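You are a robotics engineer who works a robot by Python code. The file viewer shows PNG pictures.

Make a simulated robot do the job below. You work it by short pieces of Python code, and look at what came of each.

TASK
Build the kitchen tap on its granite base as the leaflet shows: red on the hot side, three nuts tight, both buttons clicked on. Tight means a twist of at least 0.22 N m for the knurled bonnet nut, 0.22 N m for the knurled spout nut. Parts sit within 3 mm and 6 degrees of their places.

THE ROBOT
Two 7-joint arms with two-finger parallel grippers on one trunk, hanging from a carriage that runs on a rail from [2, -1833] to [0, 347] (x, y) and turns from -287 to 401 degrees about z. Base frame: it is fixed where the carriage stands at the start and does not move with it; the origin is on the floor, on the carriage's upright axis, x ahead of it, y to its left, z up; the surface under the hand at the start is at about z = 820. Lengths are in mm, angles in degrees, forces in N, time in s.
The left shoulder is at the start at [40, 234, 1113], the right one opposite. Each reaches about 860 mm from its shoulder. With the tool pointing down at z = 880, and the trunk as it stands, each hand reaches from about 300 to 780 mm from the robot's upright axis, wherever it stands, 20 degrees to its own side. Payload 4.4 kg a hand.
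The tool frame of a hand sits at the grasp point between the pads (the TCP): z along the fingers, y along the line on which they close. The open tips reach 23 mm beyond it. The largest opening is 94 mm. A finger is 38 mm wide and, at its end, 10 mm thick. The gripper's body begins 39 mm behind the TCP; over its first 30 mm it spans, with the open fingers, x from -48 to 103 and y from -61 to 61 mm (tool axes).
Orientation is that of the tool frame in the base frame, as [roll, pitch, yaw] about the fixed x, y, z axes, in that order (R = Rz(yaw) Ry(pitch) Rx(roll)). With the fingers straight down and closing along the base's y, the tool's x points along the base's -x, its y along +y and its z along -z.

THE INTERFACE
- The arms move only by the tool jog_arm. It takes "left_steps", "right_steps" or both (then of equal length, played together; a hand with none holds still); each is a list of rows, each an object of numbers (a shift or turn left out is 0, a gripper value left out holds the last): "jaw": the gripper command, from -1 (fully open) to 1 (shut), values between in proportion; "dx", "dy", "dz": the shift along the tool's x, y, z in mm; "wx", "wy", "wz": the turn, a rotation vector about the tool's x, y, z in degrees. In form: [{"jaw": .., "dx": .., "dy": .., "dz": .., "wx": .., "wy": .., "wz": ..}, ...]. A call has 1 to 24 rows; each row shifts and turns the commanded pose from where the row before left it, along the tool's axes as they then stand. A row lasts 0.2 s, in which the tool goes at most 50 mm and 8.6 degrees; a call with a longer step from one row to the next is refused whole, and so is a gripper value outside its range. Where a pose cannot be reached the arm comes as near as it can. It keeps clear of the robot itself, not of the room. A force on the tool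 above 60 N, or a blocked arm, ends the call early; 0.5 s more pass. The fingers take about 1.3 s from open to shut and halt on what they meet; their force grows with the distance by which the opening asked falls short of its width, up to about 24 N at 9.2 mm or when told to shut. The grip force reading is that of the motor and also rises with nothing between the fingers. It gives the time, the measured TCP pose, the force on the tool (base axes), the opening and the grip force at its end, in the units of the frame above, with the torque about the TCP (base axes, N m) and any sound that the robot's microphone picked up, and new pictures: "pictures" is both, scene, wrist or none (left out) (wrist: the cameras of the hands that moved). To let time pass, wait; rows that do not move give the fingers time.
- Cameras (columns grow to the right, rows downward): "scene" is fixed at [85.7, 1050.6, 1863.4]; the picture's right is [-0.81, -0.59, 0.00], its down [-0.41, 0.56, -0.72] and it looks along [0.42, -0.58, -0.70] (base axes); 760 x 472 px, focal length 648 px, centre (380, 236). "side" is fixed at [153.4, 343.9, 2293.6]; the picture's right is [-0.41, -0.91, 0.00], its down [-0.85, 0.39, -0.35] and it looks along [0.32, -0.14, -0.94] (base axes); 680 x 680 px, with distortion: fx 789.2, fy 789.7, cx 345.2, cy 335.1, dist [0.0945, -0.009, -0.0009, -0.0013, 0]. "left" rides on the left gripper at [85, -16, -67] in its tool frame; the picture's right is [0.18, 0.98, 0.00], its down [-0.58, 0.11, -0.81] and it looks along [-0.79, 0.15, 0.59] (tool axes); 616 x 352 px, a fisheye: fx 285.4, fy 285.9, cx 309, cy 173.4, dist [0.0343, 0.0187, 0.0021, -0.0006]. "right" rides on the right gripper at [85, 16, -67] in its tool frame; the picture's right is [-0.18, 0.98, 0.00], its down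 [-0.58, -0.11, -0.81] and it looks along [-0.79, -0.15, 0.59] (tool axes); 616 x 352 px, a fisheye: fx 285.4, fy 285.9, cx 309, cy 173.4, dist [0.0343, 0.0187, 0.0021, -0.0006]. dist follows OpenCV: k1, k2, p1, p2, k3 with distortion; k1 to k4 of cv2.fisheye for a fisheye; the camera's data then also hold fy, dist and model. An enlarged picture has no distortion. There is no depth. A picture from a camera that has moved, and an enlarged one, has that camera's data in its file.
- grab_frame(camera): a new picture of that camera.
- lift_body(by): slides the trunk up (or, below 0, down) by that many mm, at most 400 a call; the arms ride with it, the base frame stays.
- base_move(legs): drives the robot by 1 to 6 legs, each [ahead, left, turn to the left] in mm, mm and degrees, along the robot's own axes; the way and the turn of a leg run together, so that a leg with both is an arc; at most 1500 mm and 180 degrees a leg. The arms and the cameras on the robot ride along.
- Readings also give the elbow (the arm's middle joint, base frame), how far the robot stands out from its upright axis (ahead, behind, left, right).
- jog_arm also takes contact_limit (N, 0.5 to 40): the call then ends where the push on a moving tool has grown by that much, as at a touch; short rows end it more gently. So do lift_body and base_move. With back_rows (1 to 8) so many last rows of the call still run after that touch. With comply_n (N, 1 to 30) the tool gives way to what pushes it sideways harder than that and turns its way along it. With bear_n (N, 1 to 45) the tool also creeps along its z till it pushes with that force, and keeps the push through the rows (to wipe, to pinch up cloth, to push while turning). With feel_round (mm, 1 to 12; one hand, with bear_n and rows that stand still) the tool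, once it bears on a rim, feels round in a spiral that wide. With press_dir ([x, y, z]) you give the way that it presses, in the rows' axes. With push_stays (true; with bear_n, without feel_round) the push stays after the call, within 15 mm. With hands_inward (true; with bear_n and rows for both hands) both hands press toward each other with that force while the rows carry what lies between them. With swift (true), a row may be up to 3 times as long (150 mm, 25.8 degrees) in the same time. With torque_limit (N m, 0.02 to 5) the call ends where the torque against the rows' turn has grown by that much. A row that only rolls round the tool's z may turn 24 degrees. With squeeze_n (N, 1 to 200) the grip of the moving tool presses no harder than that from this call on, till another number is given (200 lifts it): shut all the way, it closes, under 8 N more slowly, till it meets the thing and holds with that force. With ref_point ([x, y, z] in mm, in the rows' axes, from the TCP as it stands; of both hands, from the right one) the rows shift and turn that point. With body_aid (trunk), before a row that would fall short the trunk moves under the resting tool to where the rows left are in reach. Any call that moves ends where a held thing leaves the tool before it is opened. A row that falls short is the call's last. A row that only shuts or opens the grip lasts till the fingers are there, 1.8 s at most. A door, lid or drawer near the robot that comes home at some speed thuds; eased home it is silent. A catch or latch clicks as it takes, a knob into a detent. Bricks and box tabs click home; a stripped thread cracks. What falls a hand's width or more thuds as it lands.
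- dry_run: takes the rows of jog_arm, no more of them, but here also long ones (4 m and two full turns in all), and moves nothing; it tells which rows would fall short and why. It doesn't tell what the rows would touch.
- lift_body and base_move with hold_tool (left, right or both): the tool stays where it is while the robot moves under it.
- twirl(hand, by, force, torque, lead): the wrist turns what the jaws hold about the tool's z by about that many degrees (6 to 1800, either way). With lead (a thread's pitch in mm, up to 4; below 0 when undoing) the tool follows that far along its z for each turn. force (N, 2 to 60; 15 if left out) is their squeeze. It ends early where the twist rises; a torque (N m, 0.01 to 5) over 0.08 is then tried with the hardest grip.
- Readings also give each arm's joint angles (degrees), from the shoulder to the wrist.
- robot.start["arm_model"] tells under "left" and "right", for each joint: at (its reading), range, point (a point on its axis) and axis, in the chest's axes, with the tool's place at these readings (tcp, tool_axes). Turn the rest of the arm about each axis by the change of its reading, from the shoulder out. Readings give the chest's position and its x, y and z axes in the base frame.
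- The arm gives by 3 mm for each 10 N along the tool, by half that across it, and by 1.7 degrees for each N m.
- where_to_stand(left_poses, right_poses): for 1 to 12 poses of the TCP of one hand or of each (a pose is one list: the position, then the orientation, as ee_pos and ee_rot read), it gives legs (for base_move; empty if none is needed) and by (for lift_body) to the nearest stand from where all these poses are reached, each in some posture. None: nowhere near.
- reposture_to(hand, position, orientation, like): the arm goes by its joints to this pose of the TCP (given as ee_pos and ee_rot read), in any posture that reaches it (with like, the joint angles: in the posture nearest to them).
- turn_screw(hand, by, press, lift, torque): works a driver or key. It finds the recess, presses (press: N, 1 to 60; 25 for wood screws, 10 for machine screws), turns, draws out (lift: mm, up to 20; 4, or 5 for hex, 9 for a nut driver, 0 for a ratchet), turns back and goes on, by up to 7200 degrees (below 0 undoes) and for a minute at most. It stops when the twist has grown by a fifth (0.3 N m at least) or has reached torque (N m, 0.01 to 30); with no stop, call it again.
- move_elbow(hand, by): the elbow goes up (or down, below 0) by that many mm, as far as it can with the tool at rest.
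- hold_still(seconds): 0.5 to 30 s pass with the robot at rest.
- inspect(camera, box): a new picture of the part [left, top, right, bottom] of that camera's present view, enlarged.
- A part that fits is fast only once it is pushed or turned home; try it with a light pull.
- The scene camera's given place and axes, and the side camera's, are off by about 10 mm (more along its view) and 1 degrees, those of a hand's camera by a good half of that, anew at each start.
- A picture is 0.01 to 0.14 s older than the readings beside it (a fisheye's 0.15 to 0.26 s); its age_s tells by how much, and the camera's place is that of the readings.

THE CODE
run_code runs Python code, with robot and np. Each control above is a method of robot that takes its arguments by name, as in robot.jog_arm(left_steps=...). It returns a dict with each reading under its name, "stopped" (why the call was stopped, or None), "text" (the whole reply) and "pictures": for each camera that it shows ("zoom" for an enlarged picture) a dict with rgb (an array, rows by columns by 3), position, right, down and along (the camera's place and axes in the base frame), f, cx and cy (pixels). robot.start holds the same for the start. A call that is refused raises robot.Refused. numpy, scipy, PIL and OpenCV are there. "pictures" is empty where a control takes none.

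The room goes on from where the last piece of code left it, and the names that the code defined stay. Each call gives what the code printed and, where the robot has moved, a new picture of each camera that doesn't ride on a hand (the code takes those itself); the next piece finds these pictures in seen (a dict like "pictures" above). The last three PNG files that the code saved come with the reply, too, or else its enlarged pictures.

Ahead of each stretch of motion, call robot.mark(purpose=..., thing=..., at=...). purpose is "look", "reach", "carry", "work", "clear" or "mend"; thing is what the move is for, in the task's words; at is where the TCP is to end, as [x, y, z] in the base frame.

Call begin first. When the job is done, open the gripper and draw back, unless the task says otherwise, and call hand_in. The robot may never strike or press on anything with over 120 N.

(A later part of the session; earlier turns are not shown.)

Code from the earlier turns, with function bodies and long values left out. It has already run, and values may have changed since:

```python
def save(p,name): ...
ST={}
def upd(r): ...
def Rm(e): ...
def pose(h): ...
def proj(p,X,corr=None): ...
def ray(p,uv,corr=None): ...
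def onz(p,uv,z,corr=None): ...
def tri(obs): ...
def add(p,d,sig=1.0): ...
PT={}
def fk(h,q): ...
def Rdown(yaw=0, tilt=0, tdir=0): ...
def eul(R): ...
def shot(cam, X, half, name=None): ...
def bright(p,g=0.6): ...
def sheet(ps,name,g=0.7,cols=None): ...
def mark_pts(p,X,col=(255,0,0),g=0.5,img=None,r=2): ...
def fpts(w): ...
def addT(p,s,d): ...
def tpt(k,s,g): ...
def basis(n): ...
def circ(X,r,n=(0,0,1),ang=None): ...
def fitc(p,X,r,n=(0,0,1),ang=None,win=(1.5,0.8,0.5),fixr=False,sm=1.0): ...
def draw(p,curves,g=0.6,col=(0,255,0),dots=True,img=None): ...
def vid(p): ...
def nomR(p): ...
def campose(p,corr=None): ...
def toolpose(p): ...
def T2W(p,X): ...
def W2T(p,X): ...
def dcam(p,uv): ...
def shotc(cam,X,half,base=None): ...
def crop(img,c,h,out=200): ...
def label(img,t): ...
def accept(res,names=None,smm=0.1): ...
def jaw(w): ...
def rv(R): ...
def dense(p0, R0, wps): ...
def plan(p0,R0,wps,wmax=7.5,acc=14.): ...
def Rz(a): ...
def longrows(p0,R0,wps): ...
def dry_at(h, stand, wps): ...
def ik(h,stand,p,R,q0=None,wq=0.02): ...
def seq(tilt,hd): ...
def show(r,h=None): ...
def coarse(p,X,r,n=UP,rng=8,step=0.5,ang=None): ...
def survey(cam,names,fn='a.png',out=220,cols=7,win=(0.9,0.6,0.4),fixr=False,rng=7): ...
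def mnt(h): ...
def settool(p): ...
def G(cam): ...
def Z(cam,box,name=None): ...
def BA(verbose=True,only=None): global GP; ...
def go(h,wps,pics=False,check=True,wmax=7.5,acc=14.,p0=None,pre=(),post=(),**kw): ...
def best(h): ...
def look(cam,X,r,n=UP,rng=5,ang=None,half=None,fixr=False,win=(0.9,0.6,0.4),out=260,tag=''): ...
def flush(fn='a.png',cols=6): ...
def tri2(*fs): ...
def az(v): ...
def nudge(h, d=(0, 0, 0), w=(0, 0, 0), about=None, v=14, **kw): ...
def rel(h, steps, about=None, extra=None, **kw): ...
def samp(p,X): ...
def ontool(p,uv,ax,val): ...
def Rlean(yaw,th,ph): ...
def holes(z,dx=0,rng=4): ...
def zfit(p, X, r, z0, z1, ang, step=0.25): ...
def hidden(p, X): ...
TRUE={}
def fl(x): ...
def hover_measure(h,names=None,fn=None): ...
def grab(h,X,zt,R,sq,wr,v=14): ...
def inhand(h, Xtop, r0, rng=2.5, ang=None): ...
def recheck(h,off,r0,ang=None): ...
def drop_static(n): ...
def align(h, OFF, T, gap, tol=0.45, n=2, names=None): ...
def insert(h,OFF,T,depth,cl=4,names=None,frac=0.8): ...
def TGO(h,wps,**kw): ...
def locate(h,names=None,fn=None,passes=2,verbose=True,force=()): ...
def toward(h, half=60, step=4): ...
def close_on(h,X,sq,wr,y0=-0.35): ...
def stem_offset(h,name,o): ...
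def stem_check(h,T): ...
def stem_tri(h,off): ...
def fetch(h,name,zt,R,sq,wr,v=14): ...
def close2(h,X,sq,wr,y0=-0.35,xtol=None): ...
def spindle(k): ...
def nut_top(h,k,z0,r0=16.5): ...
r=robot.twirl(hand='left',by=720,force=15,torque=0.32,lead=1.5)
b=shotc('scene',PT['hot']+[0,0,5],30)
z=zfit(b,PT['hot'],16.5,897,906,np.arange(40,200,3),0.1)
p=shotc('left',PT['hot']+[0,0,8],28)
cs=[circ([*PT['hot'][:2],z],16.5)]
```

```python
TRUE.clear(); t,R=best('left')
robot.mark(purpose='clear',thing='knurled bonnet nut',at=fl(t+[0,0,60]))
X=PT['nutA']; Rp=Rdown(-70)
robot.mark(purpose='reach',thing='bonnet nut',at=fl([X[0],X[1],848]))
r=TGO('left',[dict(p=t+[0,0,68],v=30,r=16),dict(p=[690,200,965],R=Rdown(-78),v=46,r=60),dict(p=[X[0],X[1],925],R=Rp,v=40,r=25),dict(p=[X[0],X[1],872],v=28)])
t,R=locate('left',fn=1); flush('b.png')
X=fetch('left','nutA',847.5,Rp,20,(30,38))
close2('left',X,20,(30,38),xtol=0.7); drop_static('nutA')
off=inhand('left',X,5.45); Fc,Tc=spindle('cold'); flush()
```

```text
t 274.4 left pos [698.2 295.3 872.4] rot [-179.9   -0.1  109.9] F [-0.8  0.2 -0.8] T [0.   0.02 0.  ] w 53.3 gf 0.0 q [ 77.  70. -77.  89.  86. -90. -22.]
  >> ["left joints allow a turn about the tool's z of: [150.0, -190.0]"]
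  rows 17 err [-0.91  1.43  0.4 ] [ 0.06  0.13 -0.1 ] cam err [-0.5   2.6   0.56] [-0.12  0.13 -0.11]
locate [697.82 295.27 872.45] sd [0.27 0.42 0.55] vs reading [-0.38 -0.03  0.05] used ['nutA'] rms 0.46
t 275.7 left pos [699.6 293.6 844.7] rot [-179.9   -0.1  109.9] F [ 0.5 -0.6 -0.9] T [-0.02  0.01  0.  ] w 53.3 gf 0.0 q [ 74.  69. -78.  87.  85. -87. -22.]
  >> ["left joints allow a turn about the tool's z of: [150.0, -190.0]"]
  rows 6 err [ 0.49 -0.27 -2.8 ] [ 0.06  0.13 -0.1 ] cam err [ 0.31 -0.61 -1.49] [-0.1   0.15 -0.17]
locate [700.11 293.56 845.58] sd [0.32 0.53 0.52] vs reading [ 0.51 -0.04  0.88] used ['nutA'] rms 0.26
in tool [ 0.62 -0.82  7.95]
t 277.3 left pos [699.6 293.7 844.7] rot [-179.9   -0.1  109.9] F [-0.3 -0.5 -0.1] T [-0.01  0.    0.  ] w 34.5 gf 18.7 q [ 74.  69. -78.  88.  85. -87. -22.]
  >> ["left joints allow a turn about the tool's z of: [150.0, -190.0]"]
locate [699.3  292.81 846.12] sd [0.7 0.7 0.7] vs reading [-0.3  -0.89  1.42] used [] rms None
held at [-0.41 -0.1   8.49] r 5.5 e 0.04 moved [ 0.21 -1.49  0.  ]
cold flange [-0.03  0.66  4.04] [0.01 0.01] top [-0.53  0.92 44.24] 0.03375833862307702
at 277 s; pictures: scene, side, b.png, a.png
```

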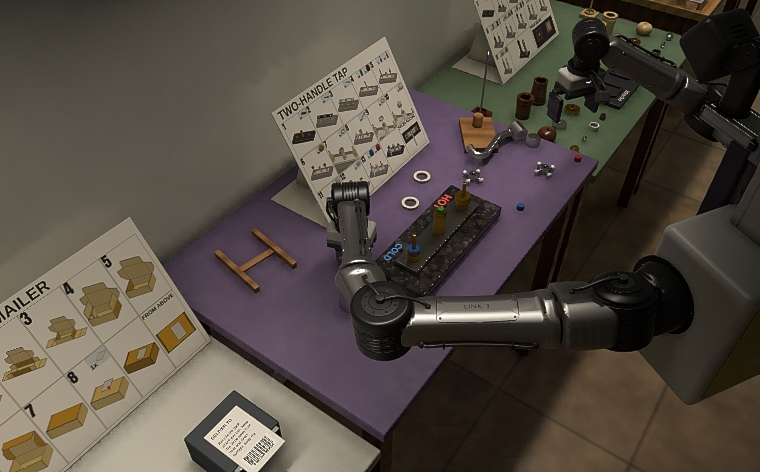

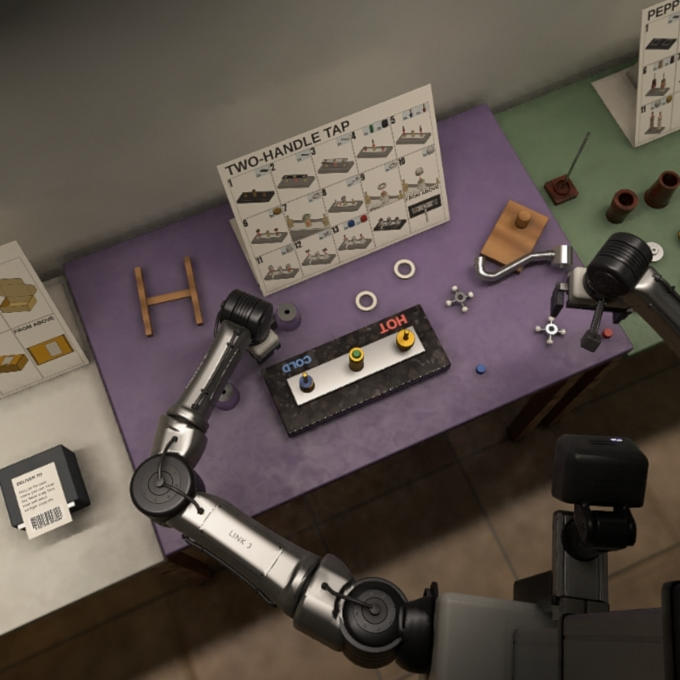

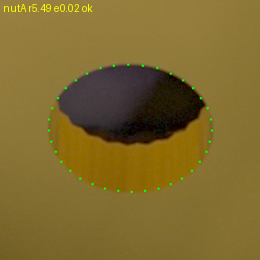

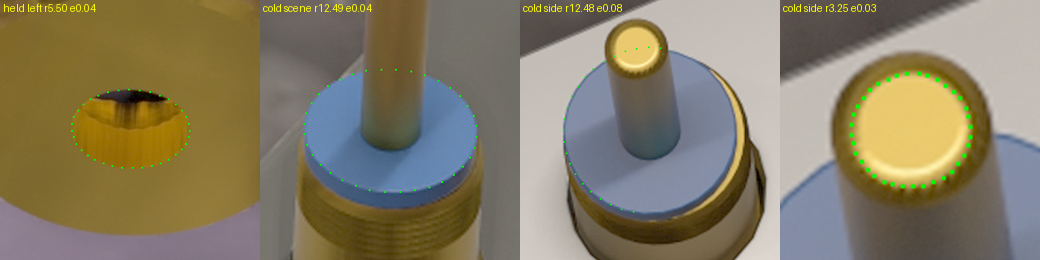

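```python
off=np.array([0.3,-0.25,7.9]); t,R=TRUE['left']; T=Tc.copy(); tg=T+[0,0,7.5]-Rp@off; print(tg)
robot.mark(purpose='carry',thing='bonnet nut',at=fl(tg-[0,0,38]))
r=TGO('left',[dict(p=t+[0,0,115],v=38,r=45),dict(p=tg+[0,0,26],v=42,r=12),dict(p=tg,R=Rp,v=15)])
t,R=locate('left',fn=1); p=G('left'); f1=look('left',T2W(p,off),5.45,rng=1.5); f2=look('scene',T2W(p,off),5.45,rng=1.5); flush(); X,e=tri2(f1,f2); print(W2T(p,f1['X']),f1['r'],W2T(p,X),e,f2['e']); print('hole - spindle top',t+R@off-T)
a=shotc('left',T,28); b=shotc('scene',T,28); cs=[circ(t+R@off,5.45),circ(T,3.25)]; sheet([draw(a,cs),draw(b,cs)],'b.png',1)
```

```text
[579.17 237.81 952.27]
t 280.0 left pos [579.8 239.2 951.5] rot [179.8  -0.1 109.8] F [0.7 1.  0.1] T [-0.02  0.    0.01] w 34.5 gf 18.5 q [  80.   72.  -70.  114.   92. -101.    2.]
  >> ["left joints allow a turn about the tool's z of: [170.0, -170.0]"]
  rows 13 err [ 0.63  1.39 -0.77] [ 0.16 -0.15 -0.2 ] cam err [ 1.77  1.99 -0.52] [ 0.04 -0.26 -0.05]
locate [580.37 238.49 952.  ] sd [0.33 0.25 0.29] vs reading [ 0.57 -0.71  0.5 ] used ['bellB', 'ring1', 'ring2', 'bbtn'] rms 0.35
[ 0.23 -0.21  7.9 ] 5.516988847532797 [1.1  0.1  6.64] [0.59 0.59] 0.15031296132094596
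hole - spindle top [1.23 0.69 7.23]
at 280 s; pictures: scene, side, a.png, b.png
```

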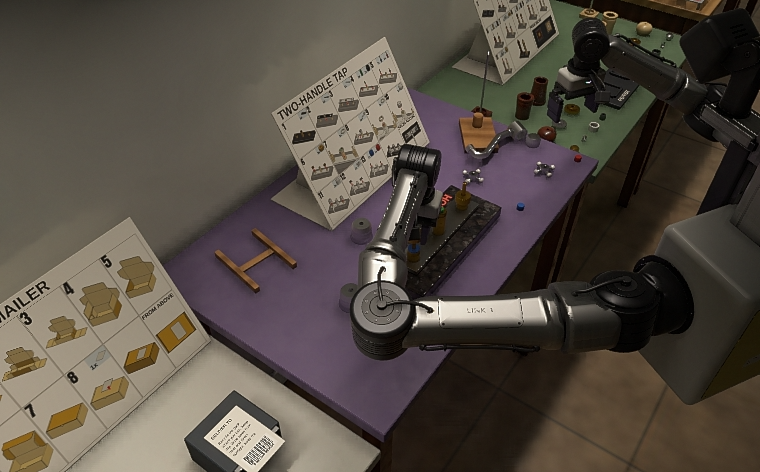

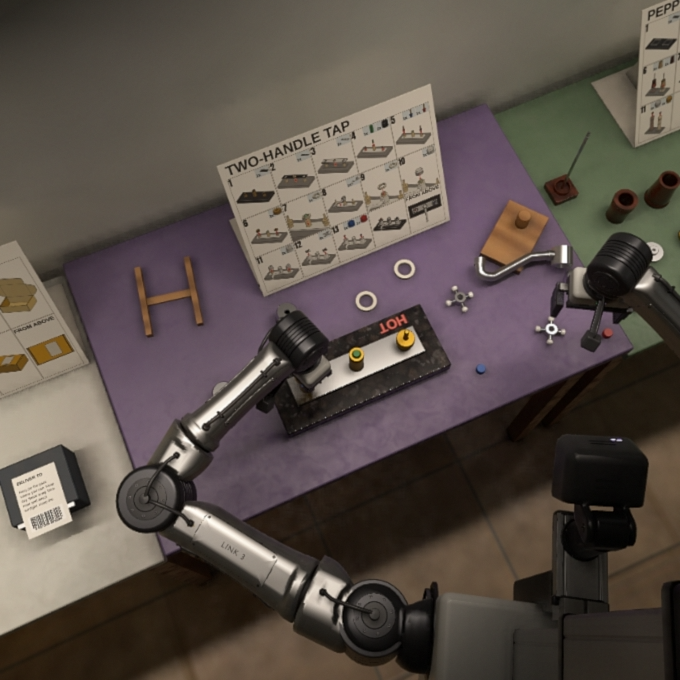

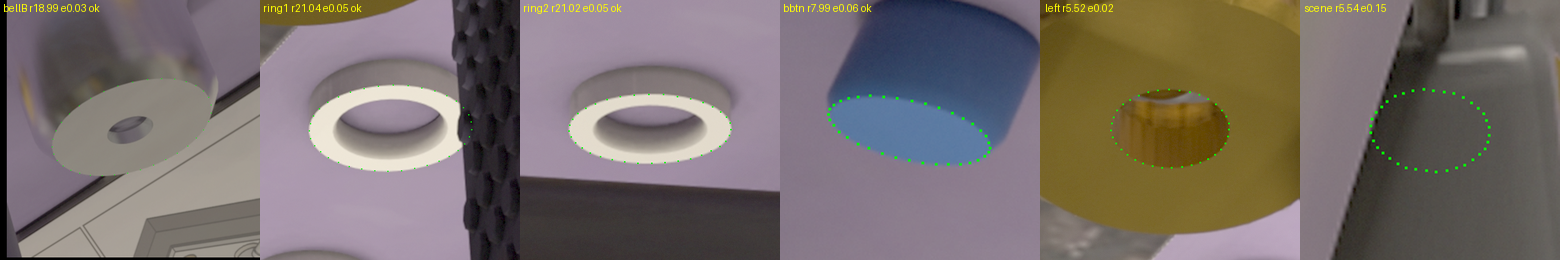

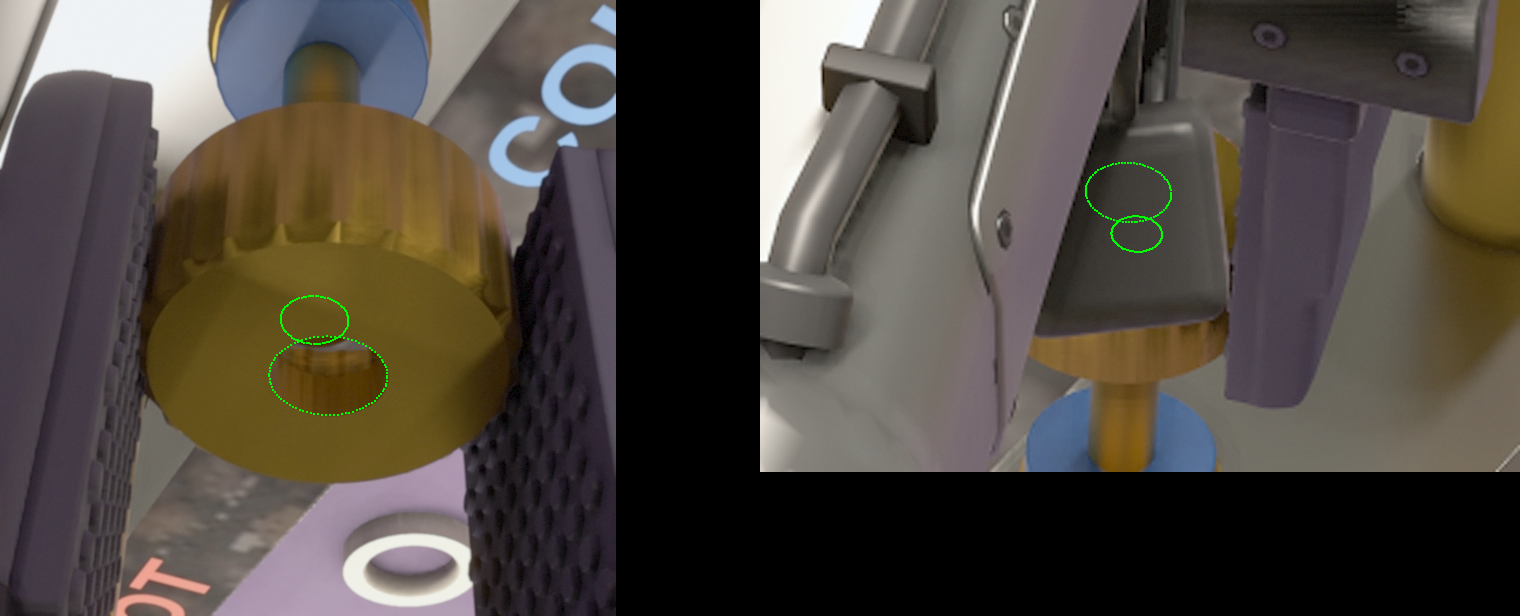

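```python
off=np.array([0.6,-0.3,7.6]); t,R=TRUE['left']; e=np.r_[(T[:2]+PT['cold'][:2])/2,0]-np.r_[(t+R@off)[:2],0]
r=rel('left',[(e[0],e[1],-1.5),(0,0,-3),(0,0,-5),(0,0,-7),(0,0,-8),(0,0,-5.5),{},{},{}],contact_limit=4)
t,R=locate('left'); print('nut top - post',t+R@off-PT['cold'])
if not r['stopped']:
    e=PT['cold']-(t+R@off)
    r=rel('left',[(e[0]*.8,e[1]*.8,-1.5)]+[(0,0,-2.5)]*5,contact_limit=4)
    t,R=locate('left'); print('nut top - post',t+R@off-PT['cold'])
a=shotc('left',PT['cold']+[0,0,5],30); b=shotc('scene',PT['cold']+[0,0,5],30); sheet([a,b],'b.png',.55); print(r['left_elbow'])
```

```text
t 282.2 left pos [578.8 235.6 921.7] rot [179.8   0.  110.4] F [-1.   0.4 -1. ] T [0.   0.03 0.03] w 34.5 gf 18.5 q [ 77.  73. -72. 115.  89. -97.   2.]
  >> ["left joints allow a turn about the tool's z of: [170.0, -170.0]"]
  err [-0.52 -2.37 -0.47] [-0.01  0.01  0.53]
locate [579.24 235.29 921.78] sd [0.38 0.32 0.32] vs reading [ 0.44 -0.31  0.08] used ['bellB', 'ring1'] rms 0.34
nut top - post [-0.59 -1.33 21.55]
t 283.7 left pos [583.3 237.2 916.1] rot [179.8   0.  110.4] F [0.  0.4 1.1] T [-0.02  0.01  0.01] w 34.5 gf 18.7 q [ 76.  73. -72. 115.  88. -96.   2.]
STOPPED stopped in row 5 (left hand): the force on the tool changed by as much as was asked; the commanded pose now lies on the row's line, as far along as the tool got
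  >> ["left joints allow a turn about the tool's z of: [170.0, -170.0]", "stopped in row 5 (left hand): the force on the tool changed by as much as was asked; the commanded pose now lies on the row's line, as far along as the tool got"]
  err [ 2.88 -0.2   9.46] [-0.06  0.02 -0.02]
locate [581.37 236.18 916.58] sd [0.42 0.34 0.35] vs reading [-1.93 -1.02  0.48] used ['bellB', 'ring1'] rms 0.36
nut top - post [ 1.54 -0.45 16.35]
[447.7, 533.2, 1042.9]
at 284 s; pictures: scene, side, b.png
```

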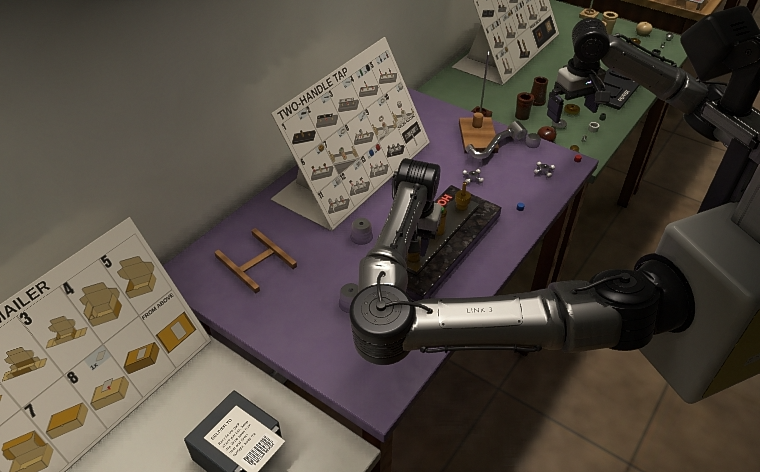

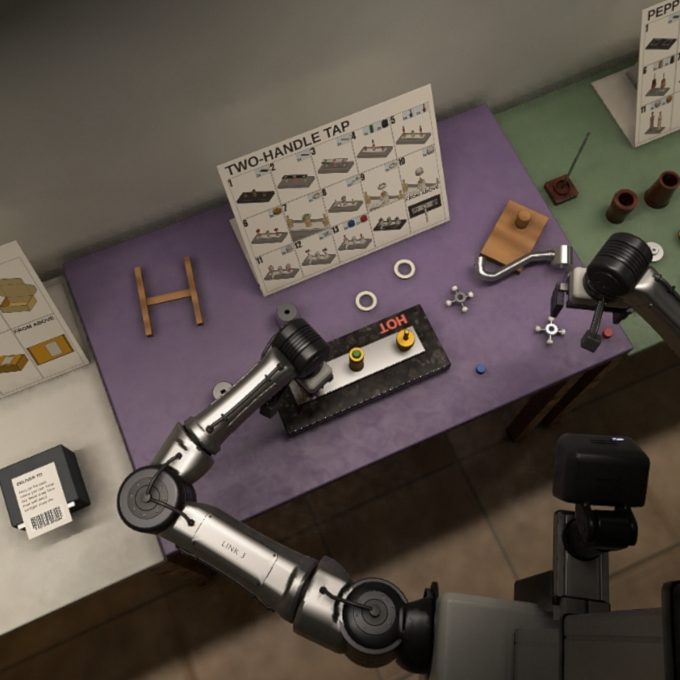

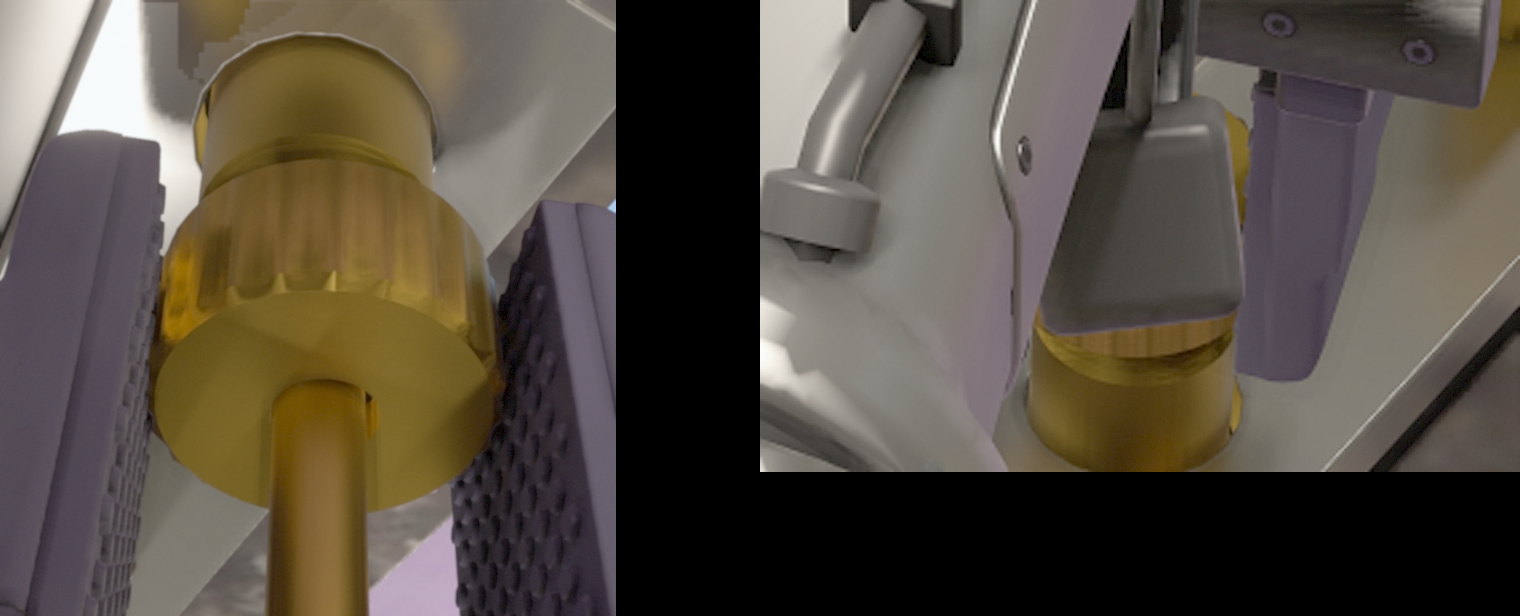

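```python
r=rel('left',[(-1.3,0.4,0.3),(0,0,-1.5),(0,0,-2),(0,0,-2),(0,0,-1.5)],contact_limit=4)
t,R=locate('left'); print('nut top - post',t+R@off-PT['cold'])
a=shotc('left',PT['cold']+[0,0,5],30); b=shotc('scene',PT['cold']+[0,0,5],30); sheet([a,b],'b.png',.55)
```

```text
t 285.4 left pos [579.7 236.3 911.1] rot [179.8   0.  110.4] F [-0.2  0.6 -0.3] T [ 0.02 -0.03  0.  ] w 34.5 gf 18.8 q [ 76.  73. -72. 115.  88. -96.   2.]
STOPPED stopped in row 5 (left hand): the force on the tool changed by as much as was asked; the commanded pose now lies on the row's line, as far along as the tool got
  >> ["left joints allow a turn about the tool's z of: [170.0, -170.0]", "stopped in row 5 (left hand): the force on the tool changed by as much as was asked; the commanded pose now lies on the row's line, as far along as the tool got"]
  err [-0.85 -0.74  2.85] [ 0.07 -0.05  0.04]
locate [579.94 236.18 913.69] sd [0.48 0.35 0.37] vs reading [ 0.24 -0.12  2.59] used ['bellB'] rms 0.43
nut top - post [ 0.12 -0.45 13.46]
at 285 s; pictures: scene, side, b.png
```

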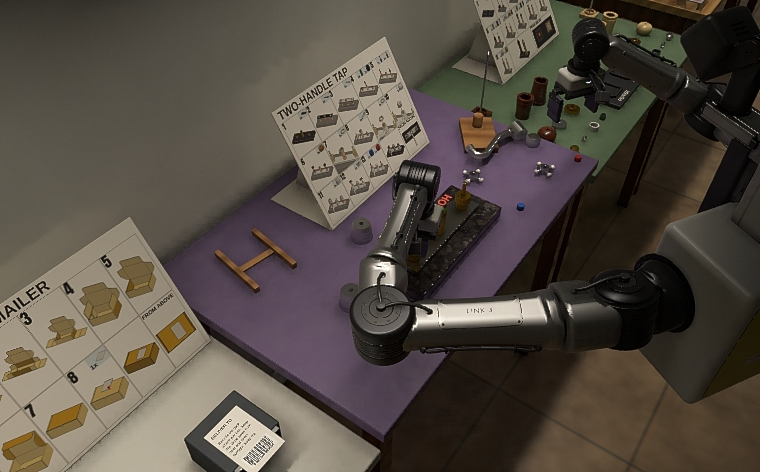

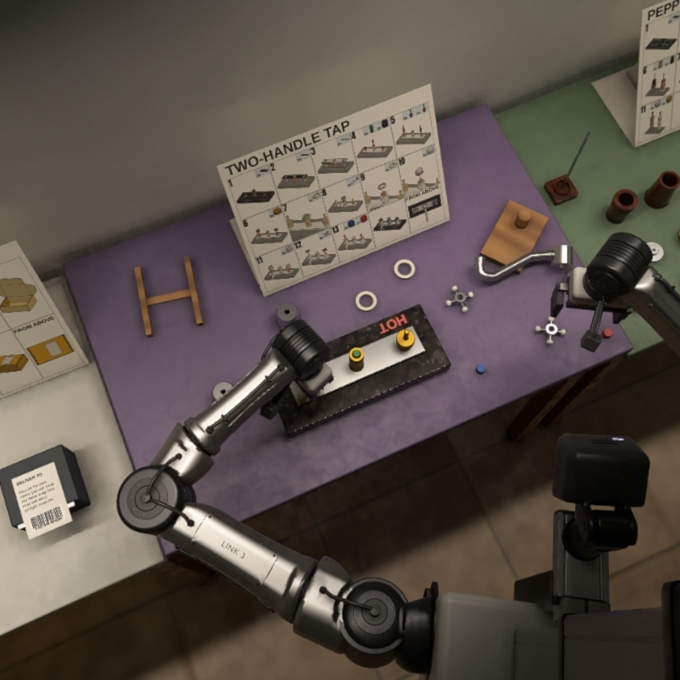

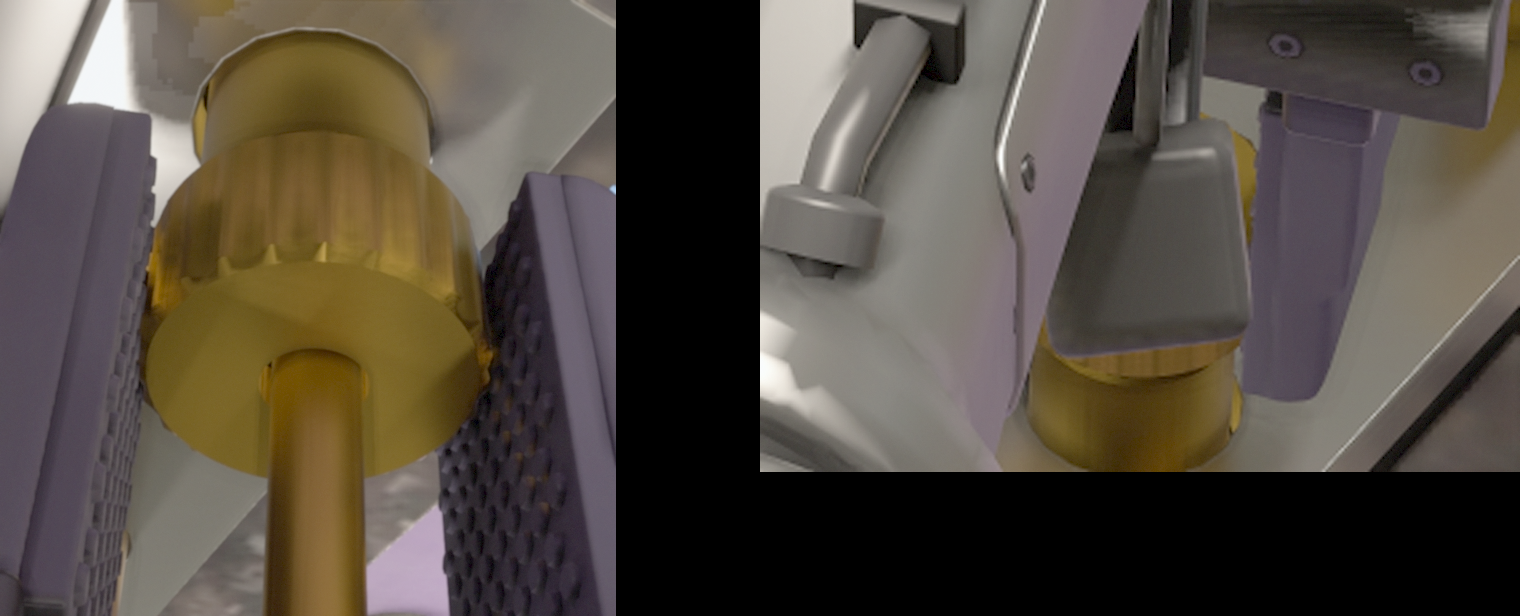

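```python
robot.mark(purpose='work',thing='knurled bonnet nut',at=fl(TRUE['left'][0]-[0,0,4.6]))
def nutz(k,cam='scene',lo=897,hi=908):
    b=shotc(cam,PT[k]+[0,0,5],30); z=zfit(b,PT[k],16.5,lo,hi,np.arange(40,200,3) if cam=='scene' else toward(cam,60,3),0.1); print(cam,'nut top',round(z-PT[k][2],2)); return draw(b,[circ([*PT[k][:2],z],16.5)])
r=robot.twirl(hand='left',by=1500,force=18,torque=0.32,lead=1.5); show(r,'left'); print(r['left_elbow'])
locate('left'); sheet([nutz('cold','left'),nutz('cold')],'b.png',1)
```

```text
t 345.8 left pos [579.8 237.2 908.7] rot [179.7  -0.6 -39.7] F [ 0.6  0.5 -0.5] T [ 0.01  0.01 -0.05] w 52.5 gf 0.1 q [  52.   68.  -43.  115.   83. -105. -149.]
  >> ['fingers rolled: 1050.0', 'strokes: 7']
[444.6, 527.6, 987.3]
locate [579.34 236.69 908.73] sd [0.2  0.24 0.17] vs reading [-0.46 -0.51  0.03] used ['mid', 'bellA'] rms 0.26
left nut top 8.97
scene nut top 9.27
at 346 s; pictures: scene, side, b.png
```

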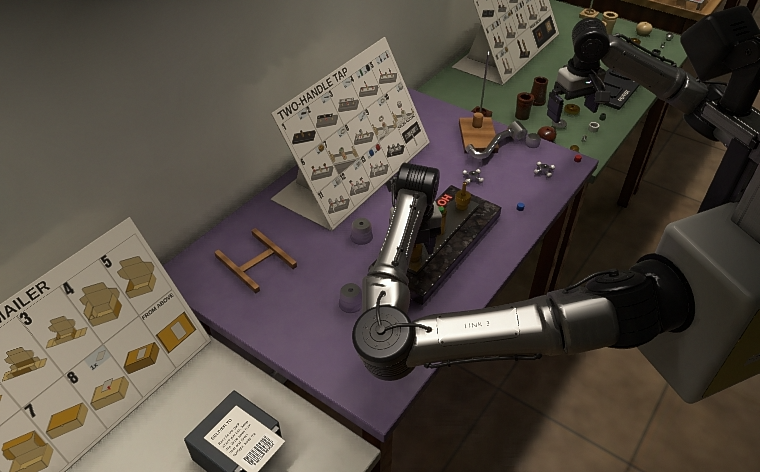

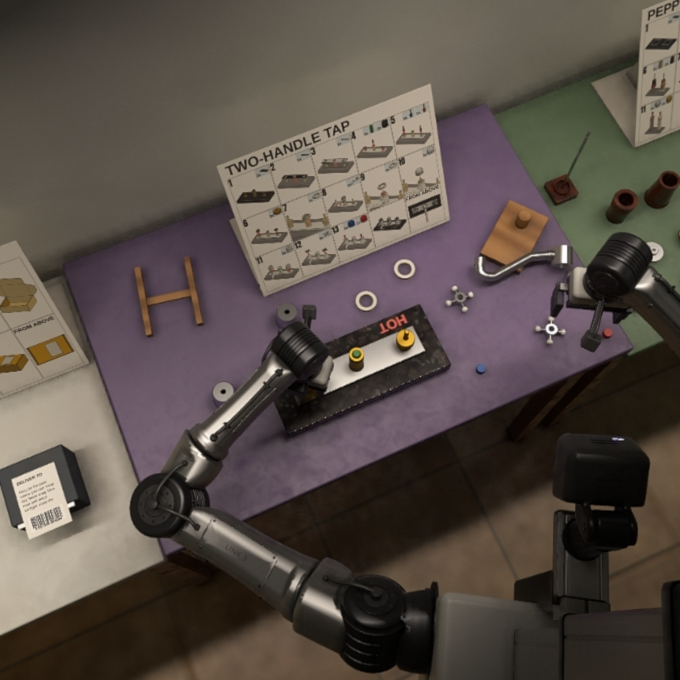

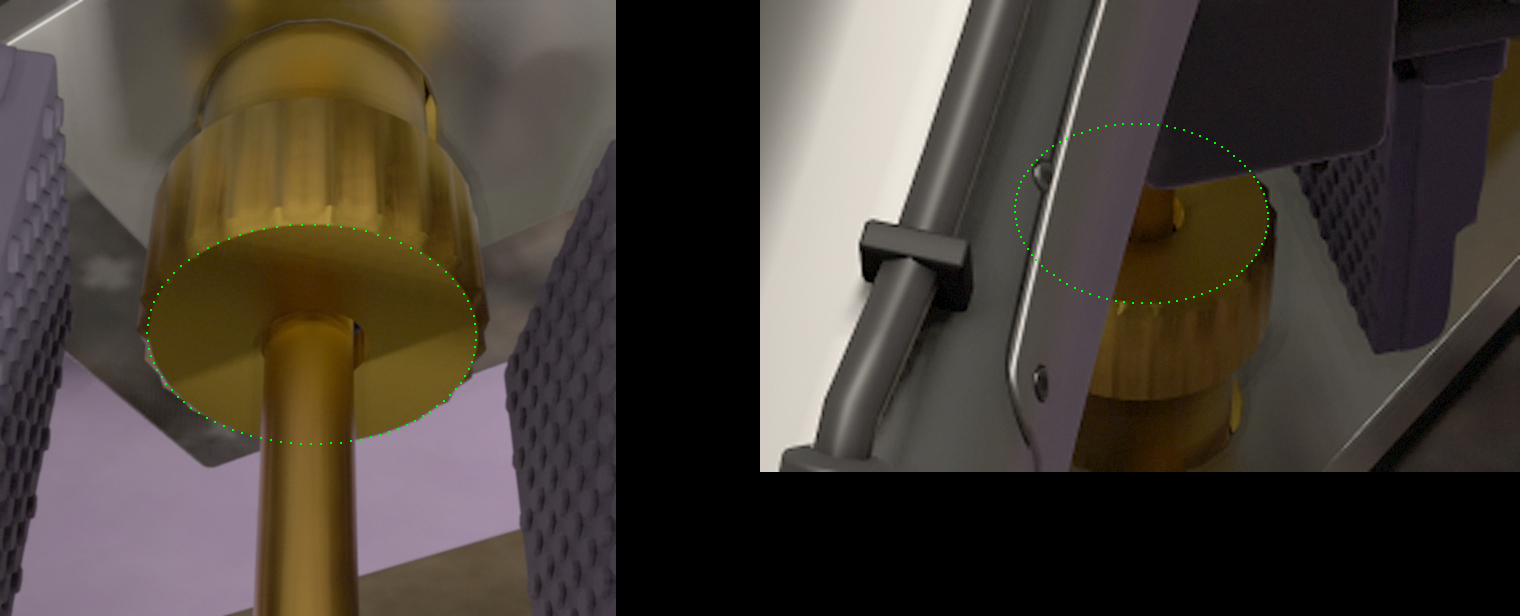

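```python
r=robot.twirl(hand='left',by=540,force=18,torque=0.32,lead=1.5); show(r,'left'); print(r['left_elbow'])
locate('left'); sheet([nutz('cold','left'),nutz('cold')],'b.png',1)
```

```text
t 392.2 left pos [579.7 237.5 907.2] rot [-180.     0.3   98.8] F [ 0.3 -0.1 -0.4] T [ 0.01 -0.01  0.02] w 53.3 gf 0.1 q [  46.   65.  -35.  115.   80. -109.  -11.]
STOPPED the twist at the wrist rose to the torque asked for
  >> ['fingers rolled: 398.0', 'strokes: 5', 'stopped: the twist at the wrist rose to the torque asked for']
[442.3, 520.2, 964.6]
locate [579.45 237.03 908.13] sd [0.46 0.35 0.36] vs reading [-0.25 -0.47  0.93] used ['bellB'] rms 0.18
left nut top 9.27
scene nut top 8.97
at 392 s; pictures: scene, side, b.png
```

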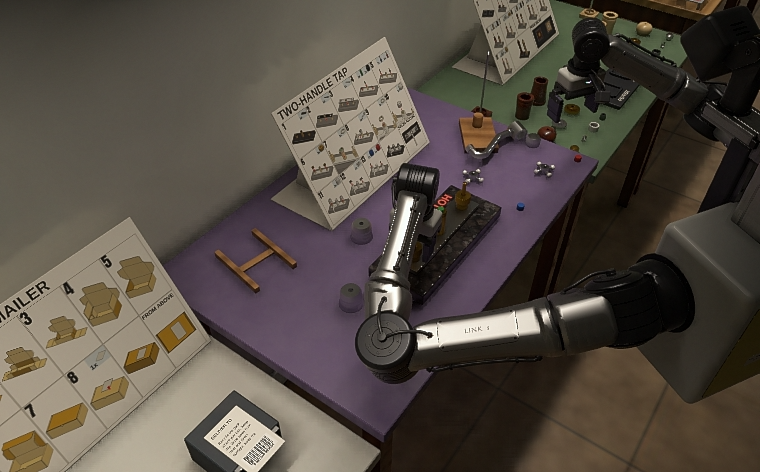

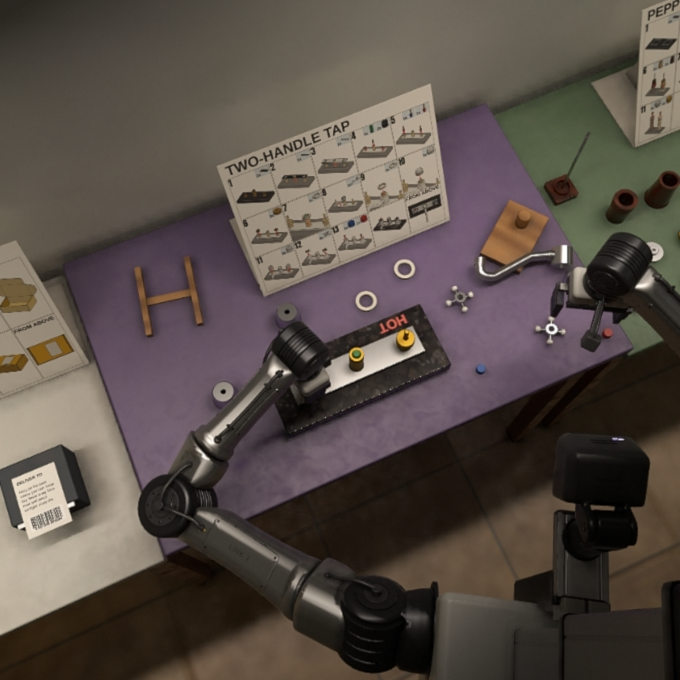

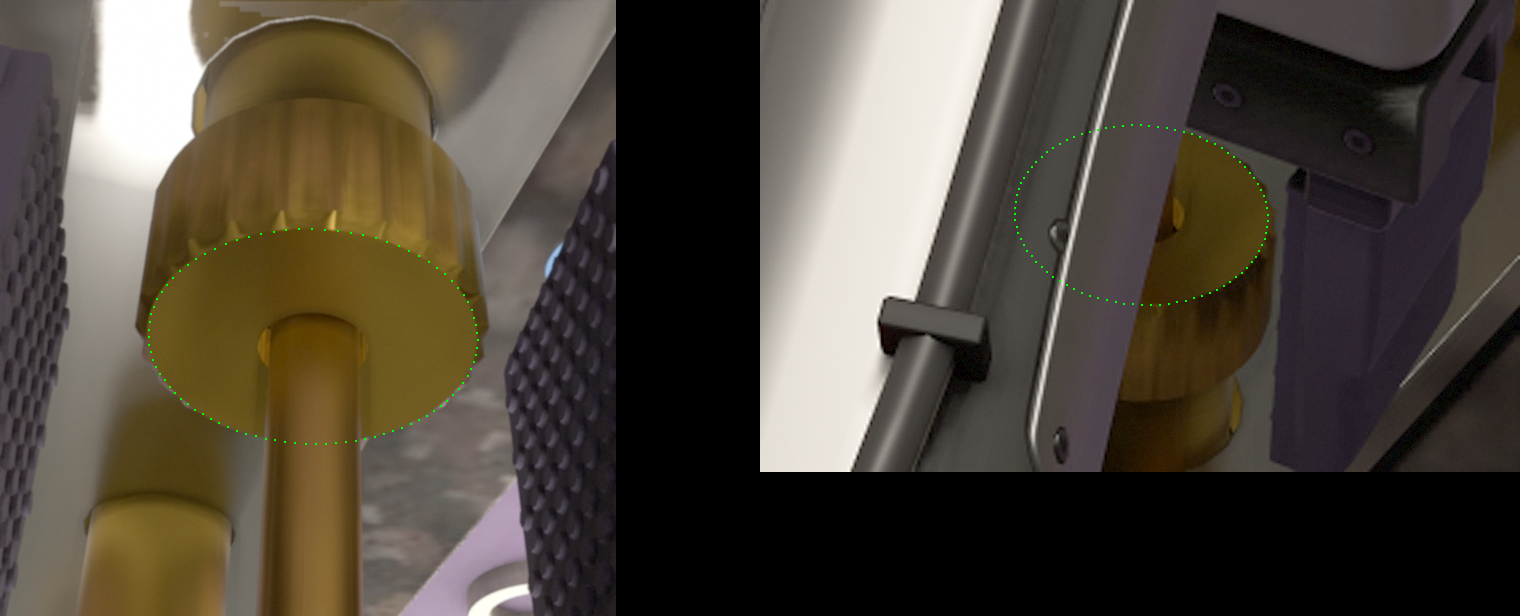

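```python
t,R=TRUE['left']
robot.mark(purpose='clear',thing='knurled bonnet nut',at=fl(t+[0,0,65]))
r=show(robot.move_elbow(hand='left',by=100),'left'); print(r['left_elbow'])
X=PT['ring1']; Rp=Rdown(-35)
robot.mark(purpose='reach',thing='white ring',at=fl([X[0],X[1],847]))
r=TGO('left',[dict(p=t+[0,0,70],v=30,r=16),dict(p=[X[0]-10,X[1]+15,950],R=Rp,w=60,v=46,r=35),dict(p=[X[0],X[1],868],v=28)]); print(r['left_elbow'])
t,R=locate('left',fn=1); flush('b.png')
r=TGO('left',[dict(p=[X[0],X[1],847.2],R=Rp,v=12)],contact_limit=3)
t,R=locate('left',force=['ring1']); print('in tool',R.T@(X-t)); print(r['left_elbow'])
```

```text
t 394.0 left pos [579.9 237.5 907.4] rot [179.9   0.3  98.8] F [-0.7 -0.1 -0.2] T [-0.02 -0.01  0.  ] w 53.3 gf 0.1 q [ 87.  74. -86. 115.  90. -91. -10.]
[445.0, 538.4, 1062.2]
t 397.5 left pos [707.3  59.  868.8] rot [179.8   0.  145. ] F [-0.3  1.   0. ] T [-0.02  0.01  0.  ] w 60.3 gf 0.1 q [ 85.  39. -86.  71.  86. -89.  27.]
  >> ["left joints allow a turn about the tool's z of: [190.0, -140.0]"]
  rows 17 err [0.91 2.6  0.8 ] [ 0.16 -0.11  0.  ] cam err [0.09 0.48 0.27] [ 0.13 -0.1  -0.08]
[528.5, 329.5, 1037.9]
locate [706.92  57.34 868.21] sd [0.23 0.2  0.28] vs reading [-0.38 -1.66 -0.59] used ['ring1'] rms 0.27
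t 399.1 left pos [706.5  56.2 845.6] rot [-179.9    0.1  144.8] F [ 0.1 -0.2  0.1] T [-0.01  0.02  0.01] w 60.3 gf 0.0 q [ 83.  39. -86.  70.  85. -87.  27.]
  >> ["left joints allow a turn about the tool's z of: [190.0, -140.0]"]
  rows 6 err [ 0.11 -0.2  -1.6 ] [-0.14 -0.02 -0.2 ] cam err [ 0.93 -0.04 -0.31] [-0.23  0.04 -0.23]
locate [706.59  55.57 846.13] sd [0.21 0.18 0.23] vs reading [ 0.09 -0.63  0.53] used ['ring1'] rms 0.17
in tool [ 0.68  0.61 17.45]
[525.7, 326.7, 1027.5]
at 399 s; pictures: scene, side, b.png
```

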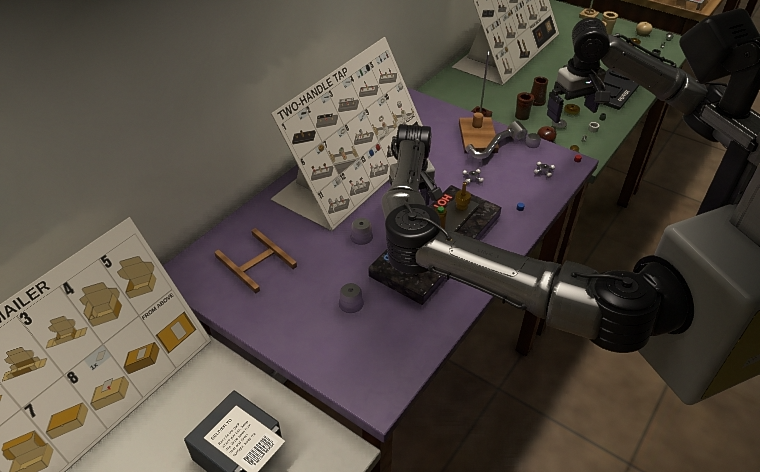

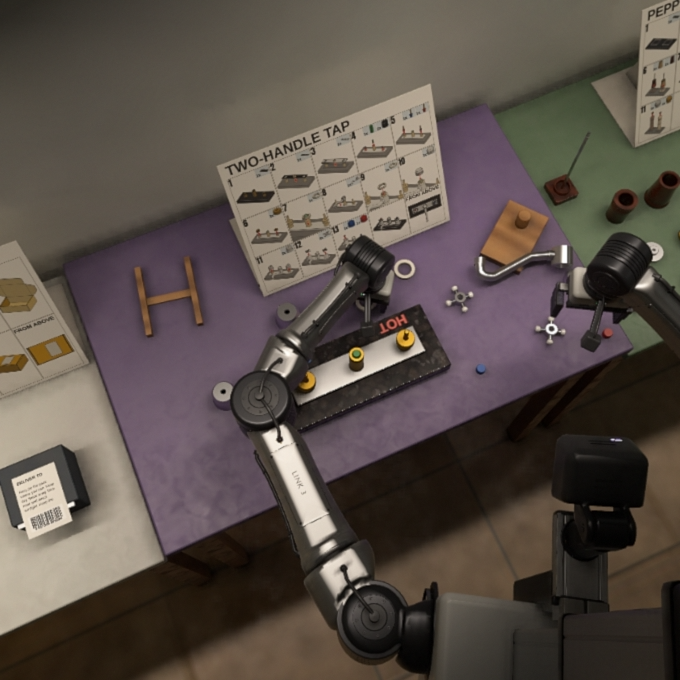

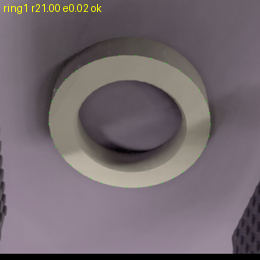

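```python
o=close2('left',X,14,(38,44)); drop_static('ring1'); t,R=TRUE['left']
p=G('left'); f=look('left',T2W(p,[o[0],-0.3,o[2]]),20.97,rng=1.2,tag='held'); off=W2T(p,f['X']); print(off,f['r'],f['e'])
OFF=off+np.array([0,0,6.7]); tg=PT['mid']+[0,0,4]-Rp@OFF; print(tg)
robot.mark(purpose='carry',thing='white ring',at=fl([tg[0],tg[1],897]))
r=TGO('left',[dict(p=t+[0,0,115],v=38,r=45),dict(p=tg+[0,0,20],v=42,r=10),dict(p=tg,R=Rp,v=15)])
t,R=locate('left',fn=1); recheck('left',off,20.97); flush(); print('ring bottom - post',t+R@OFF-PT['mid'])
a=shotc('left',PT['mid']+[0,0,5],32); b=shotc('scene',PT['mid']+[0,0,5],32); cs=[circ(t+R@off,20.97),circ(PT['mid'],12.7)]; sheet([draw(a,cs),draw(b,cs)],'b.png',1)
```

```text
t 400.8 left pos [706.5  56.1 845.6] rot [-179.9    0.1  144.8] F [-0.8  0.3  0.7] T [ 0.   -0.02 -0.01] w 40.1 gf 13.4 q [ 83.  39. -86.  70.  85. -87.  27.]
  >> ["left joints allow a turn about the tool's z of: [190.0, -140.0]"]
[ 0.08 -0.27 17.45] 20.998495180093034 0.03380223970078401
[579.92 135.68 955.63]
t 403.4 left pos [580.3 137.  954.3] rot [-179.9    0.1  144.8] F [-0.5  0.3 -0.4] T [ 0.   -0.02 -0.01] w 40.1 gf 13.8 q [ 92.  58. -83. 109.  94. -97.  46.]
  >> ["left joints allow a turn about the tool's z of: [210.0, -120.0]"]
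  rows 13 err [ 0.38  1.32 -1.33] [-0.14 -0.02 -0.2 ] cam err [-0.35  1.33 -0.69] [-0.17 -0.03 -0.1 ]
locate [578.93 136.59 955.58] sd [0.22 0.18 0.21] vs reading [-1.37 -0.41  1.28] used ['mid', 'bellB', 'hA', 'bbtn'] rms 0.37
in hand now [-0.02  0.01 -0.  ] r 20.94 e 0.04
ring bottom - post [-0.97  0.85  3.95]
at 403 s; pictures: scene, side, a.png, b.png
```

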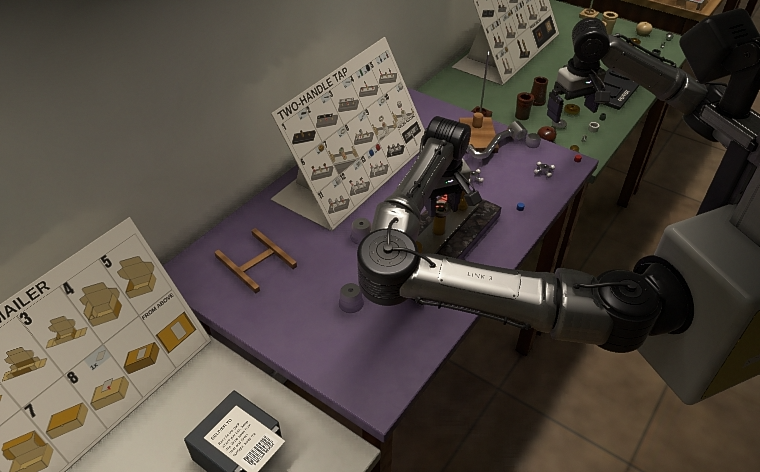

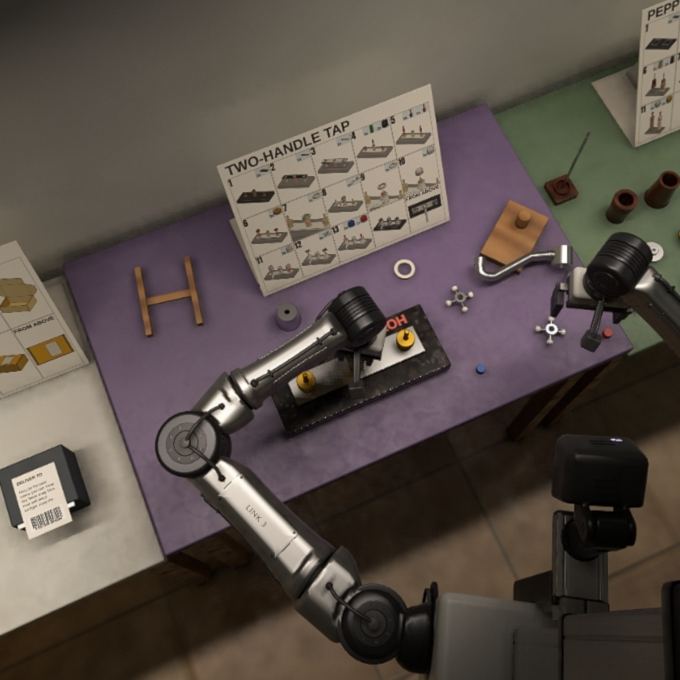

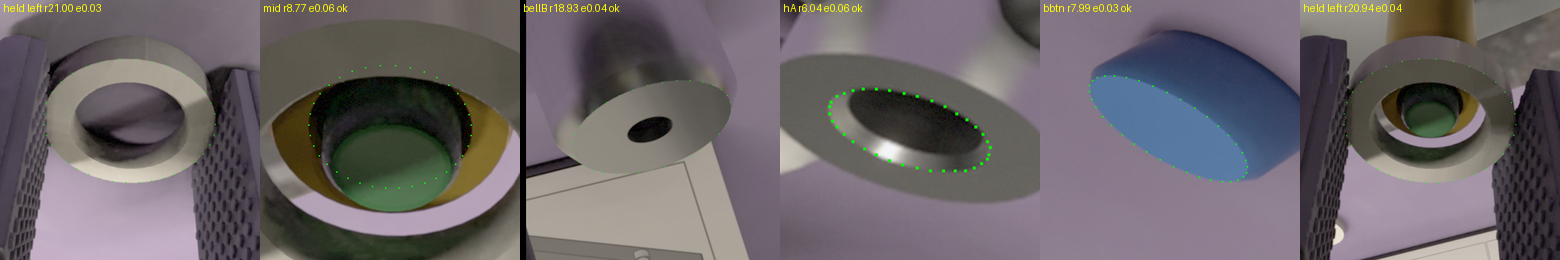

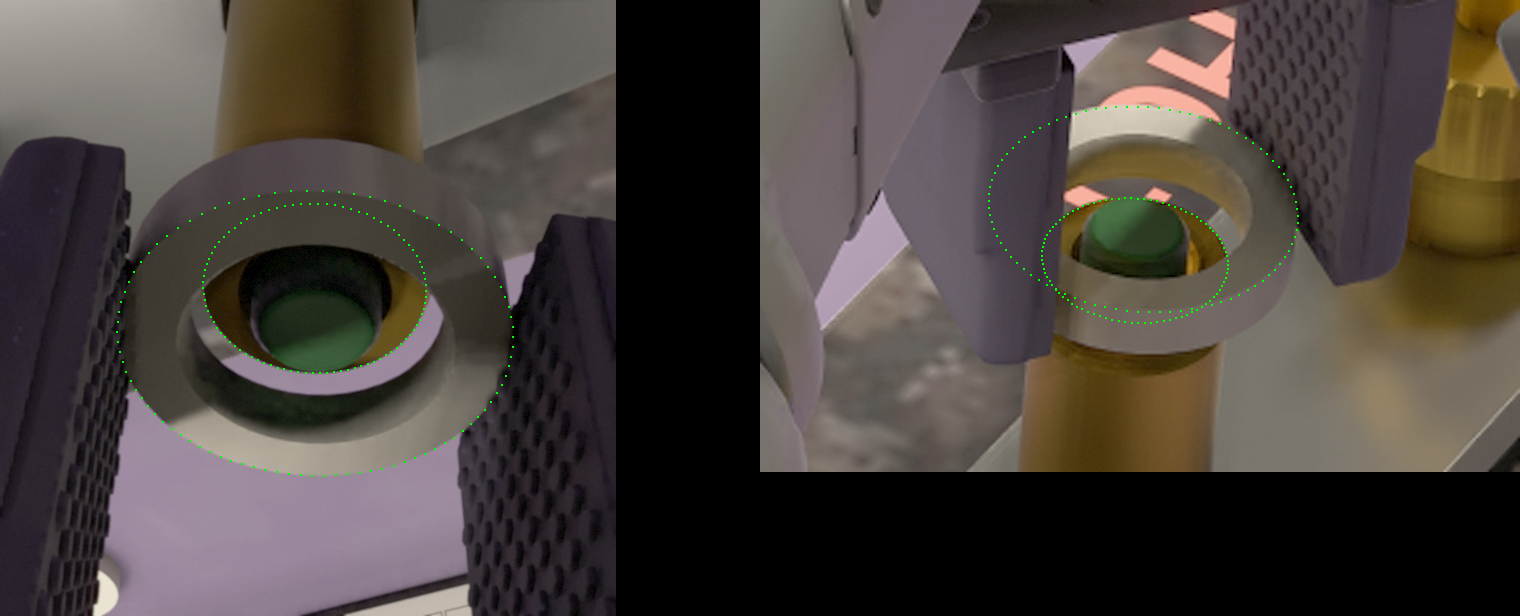

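```python
e,r=insert('left',OFF,PT['mid'],12,cl=4,frac=0.9)
if not r['stopped']:
    t,R=TRUE['left']; d=ST['left_ee_pos'][2]+0.7-897.5
    r=rel('left',[(-e[0]*.7,-e[1]*.7,-d/5)]+[(0,0,-d/5)]*4+[{},{}],contact_limit=4)
    t,R=locate('left'); print('ring bottom',t+R@OFF,t+R@OFF-PT['mid'])
a=shotc('left',PT['mid']+[0,0,-40],45); b=shotc('scene',PT['mid']+[0,0,-40],45); sheet([a,b],'b.png',.55)
```

```text
t 405.0 left pos [579.6 135.8 943.5] rot [-179.9    0.1  144.8] F [ 0.  -0.1 -0.5] T [-0.02 -0.02  0.02] w 40.1 gf 13.9 q [ 90.  58. -83. 109.  92. -96.  46.]
STOPPED stopped in row 5 (left hand): the force on the tool changed by as much as was asked; the commanded pose now lies on the row's line, as far along as the tool got
  >> ["left joints allow a turn about the tool's z of: [210.0, -120.0]", "stopped in row 5 (left hand): the force on the tool changed by as much as was asked; the commanded pose now lies on the row's line, as far along as the tool got"]
  err [-1.01 -0.81  4.35] [-0.    0.04 -0.05]
locate [579.57 135.14 943.64] sd [0.21 0.16 0.19] vs reading [-0.03 -0.66  0.14] used ['mid', 'bellB', 'hA', 'bbtn'] rms 0.57
  held point - target [-0.34 -0.61 -7.99]
at 405 s; pictures: scene, side, b.png
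```

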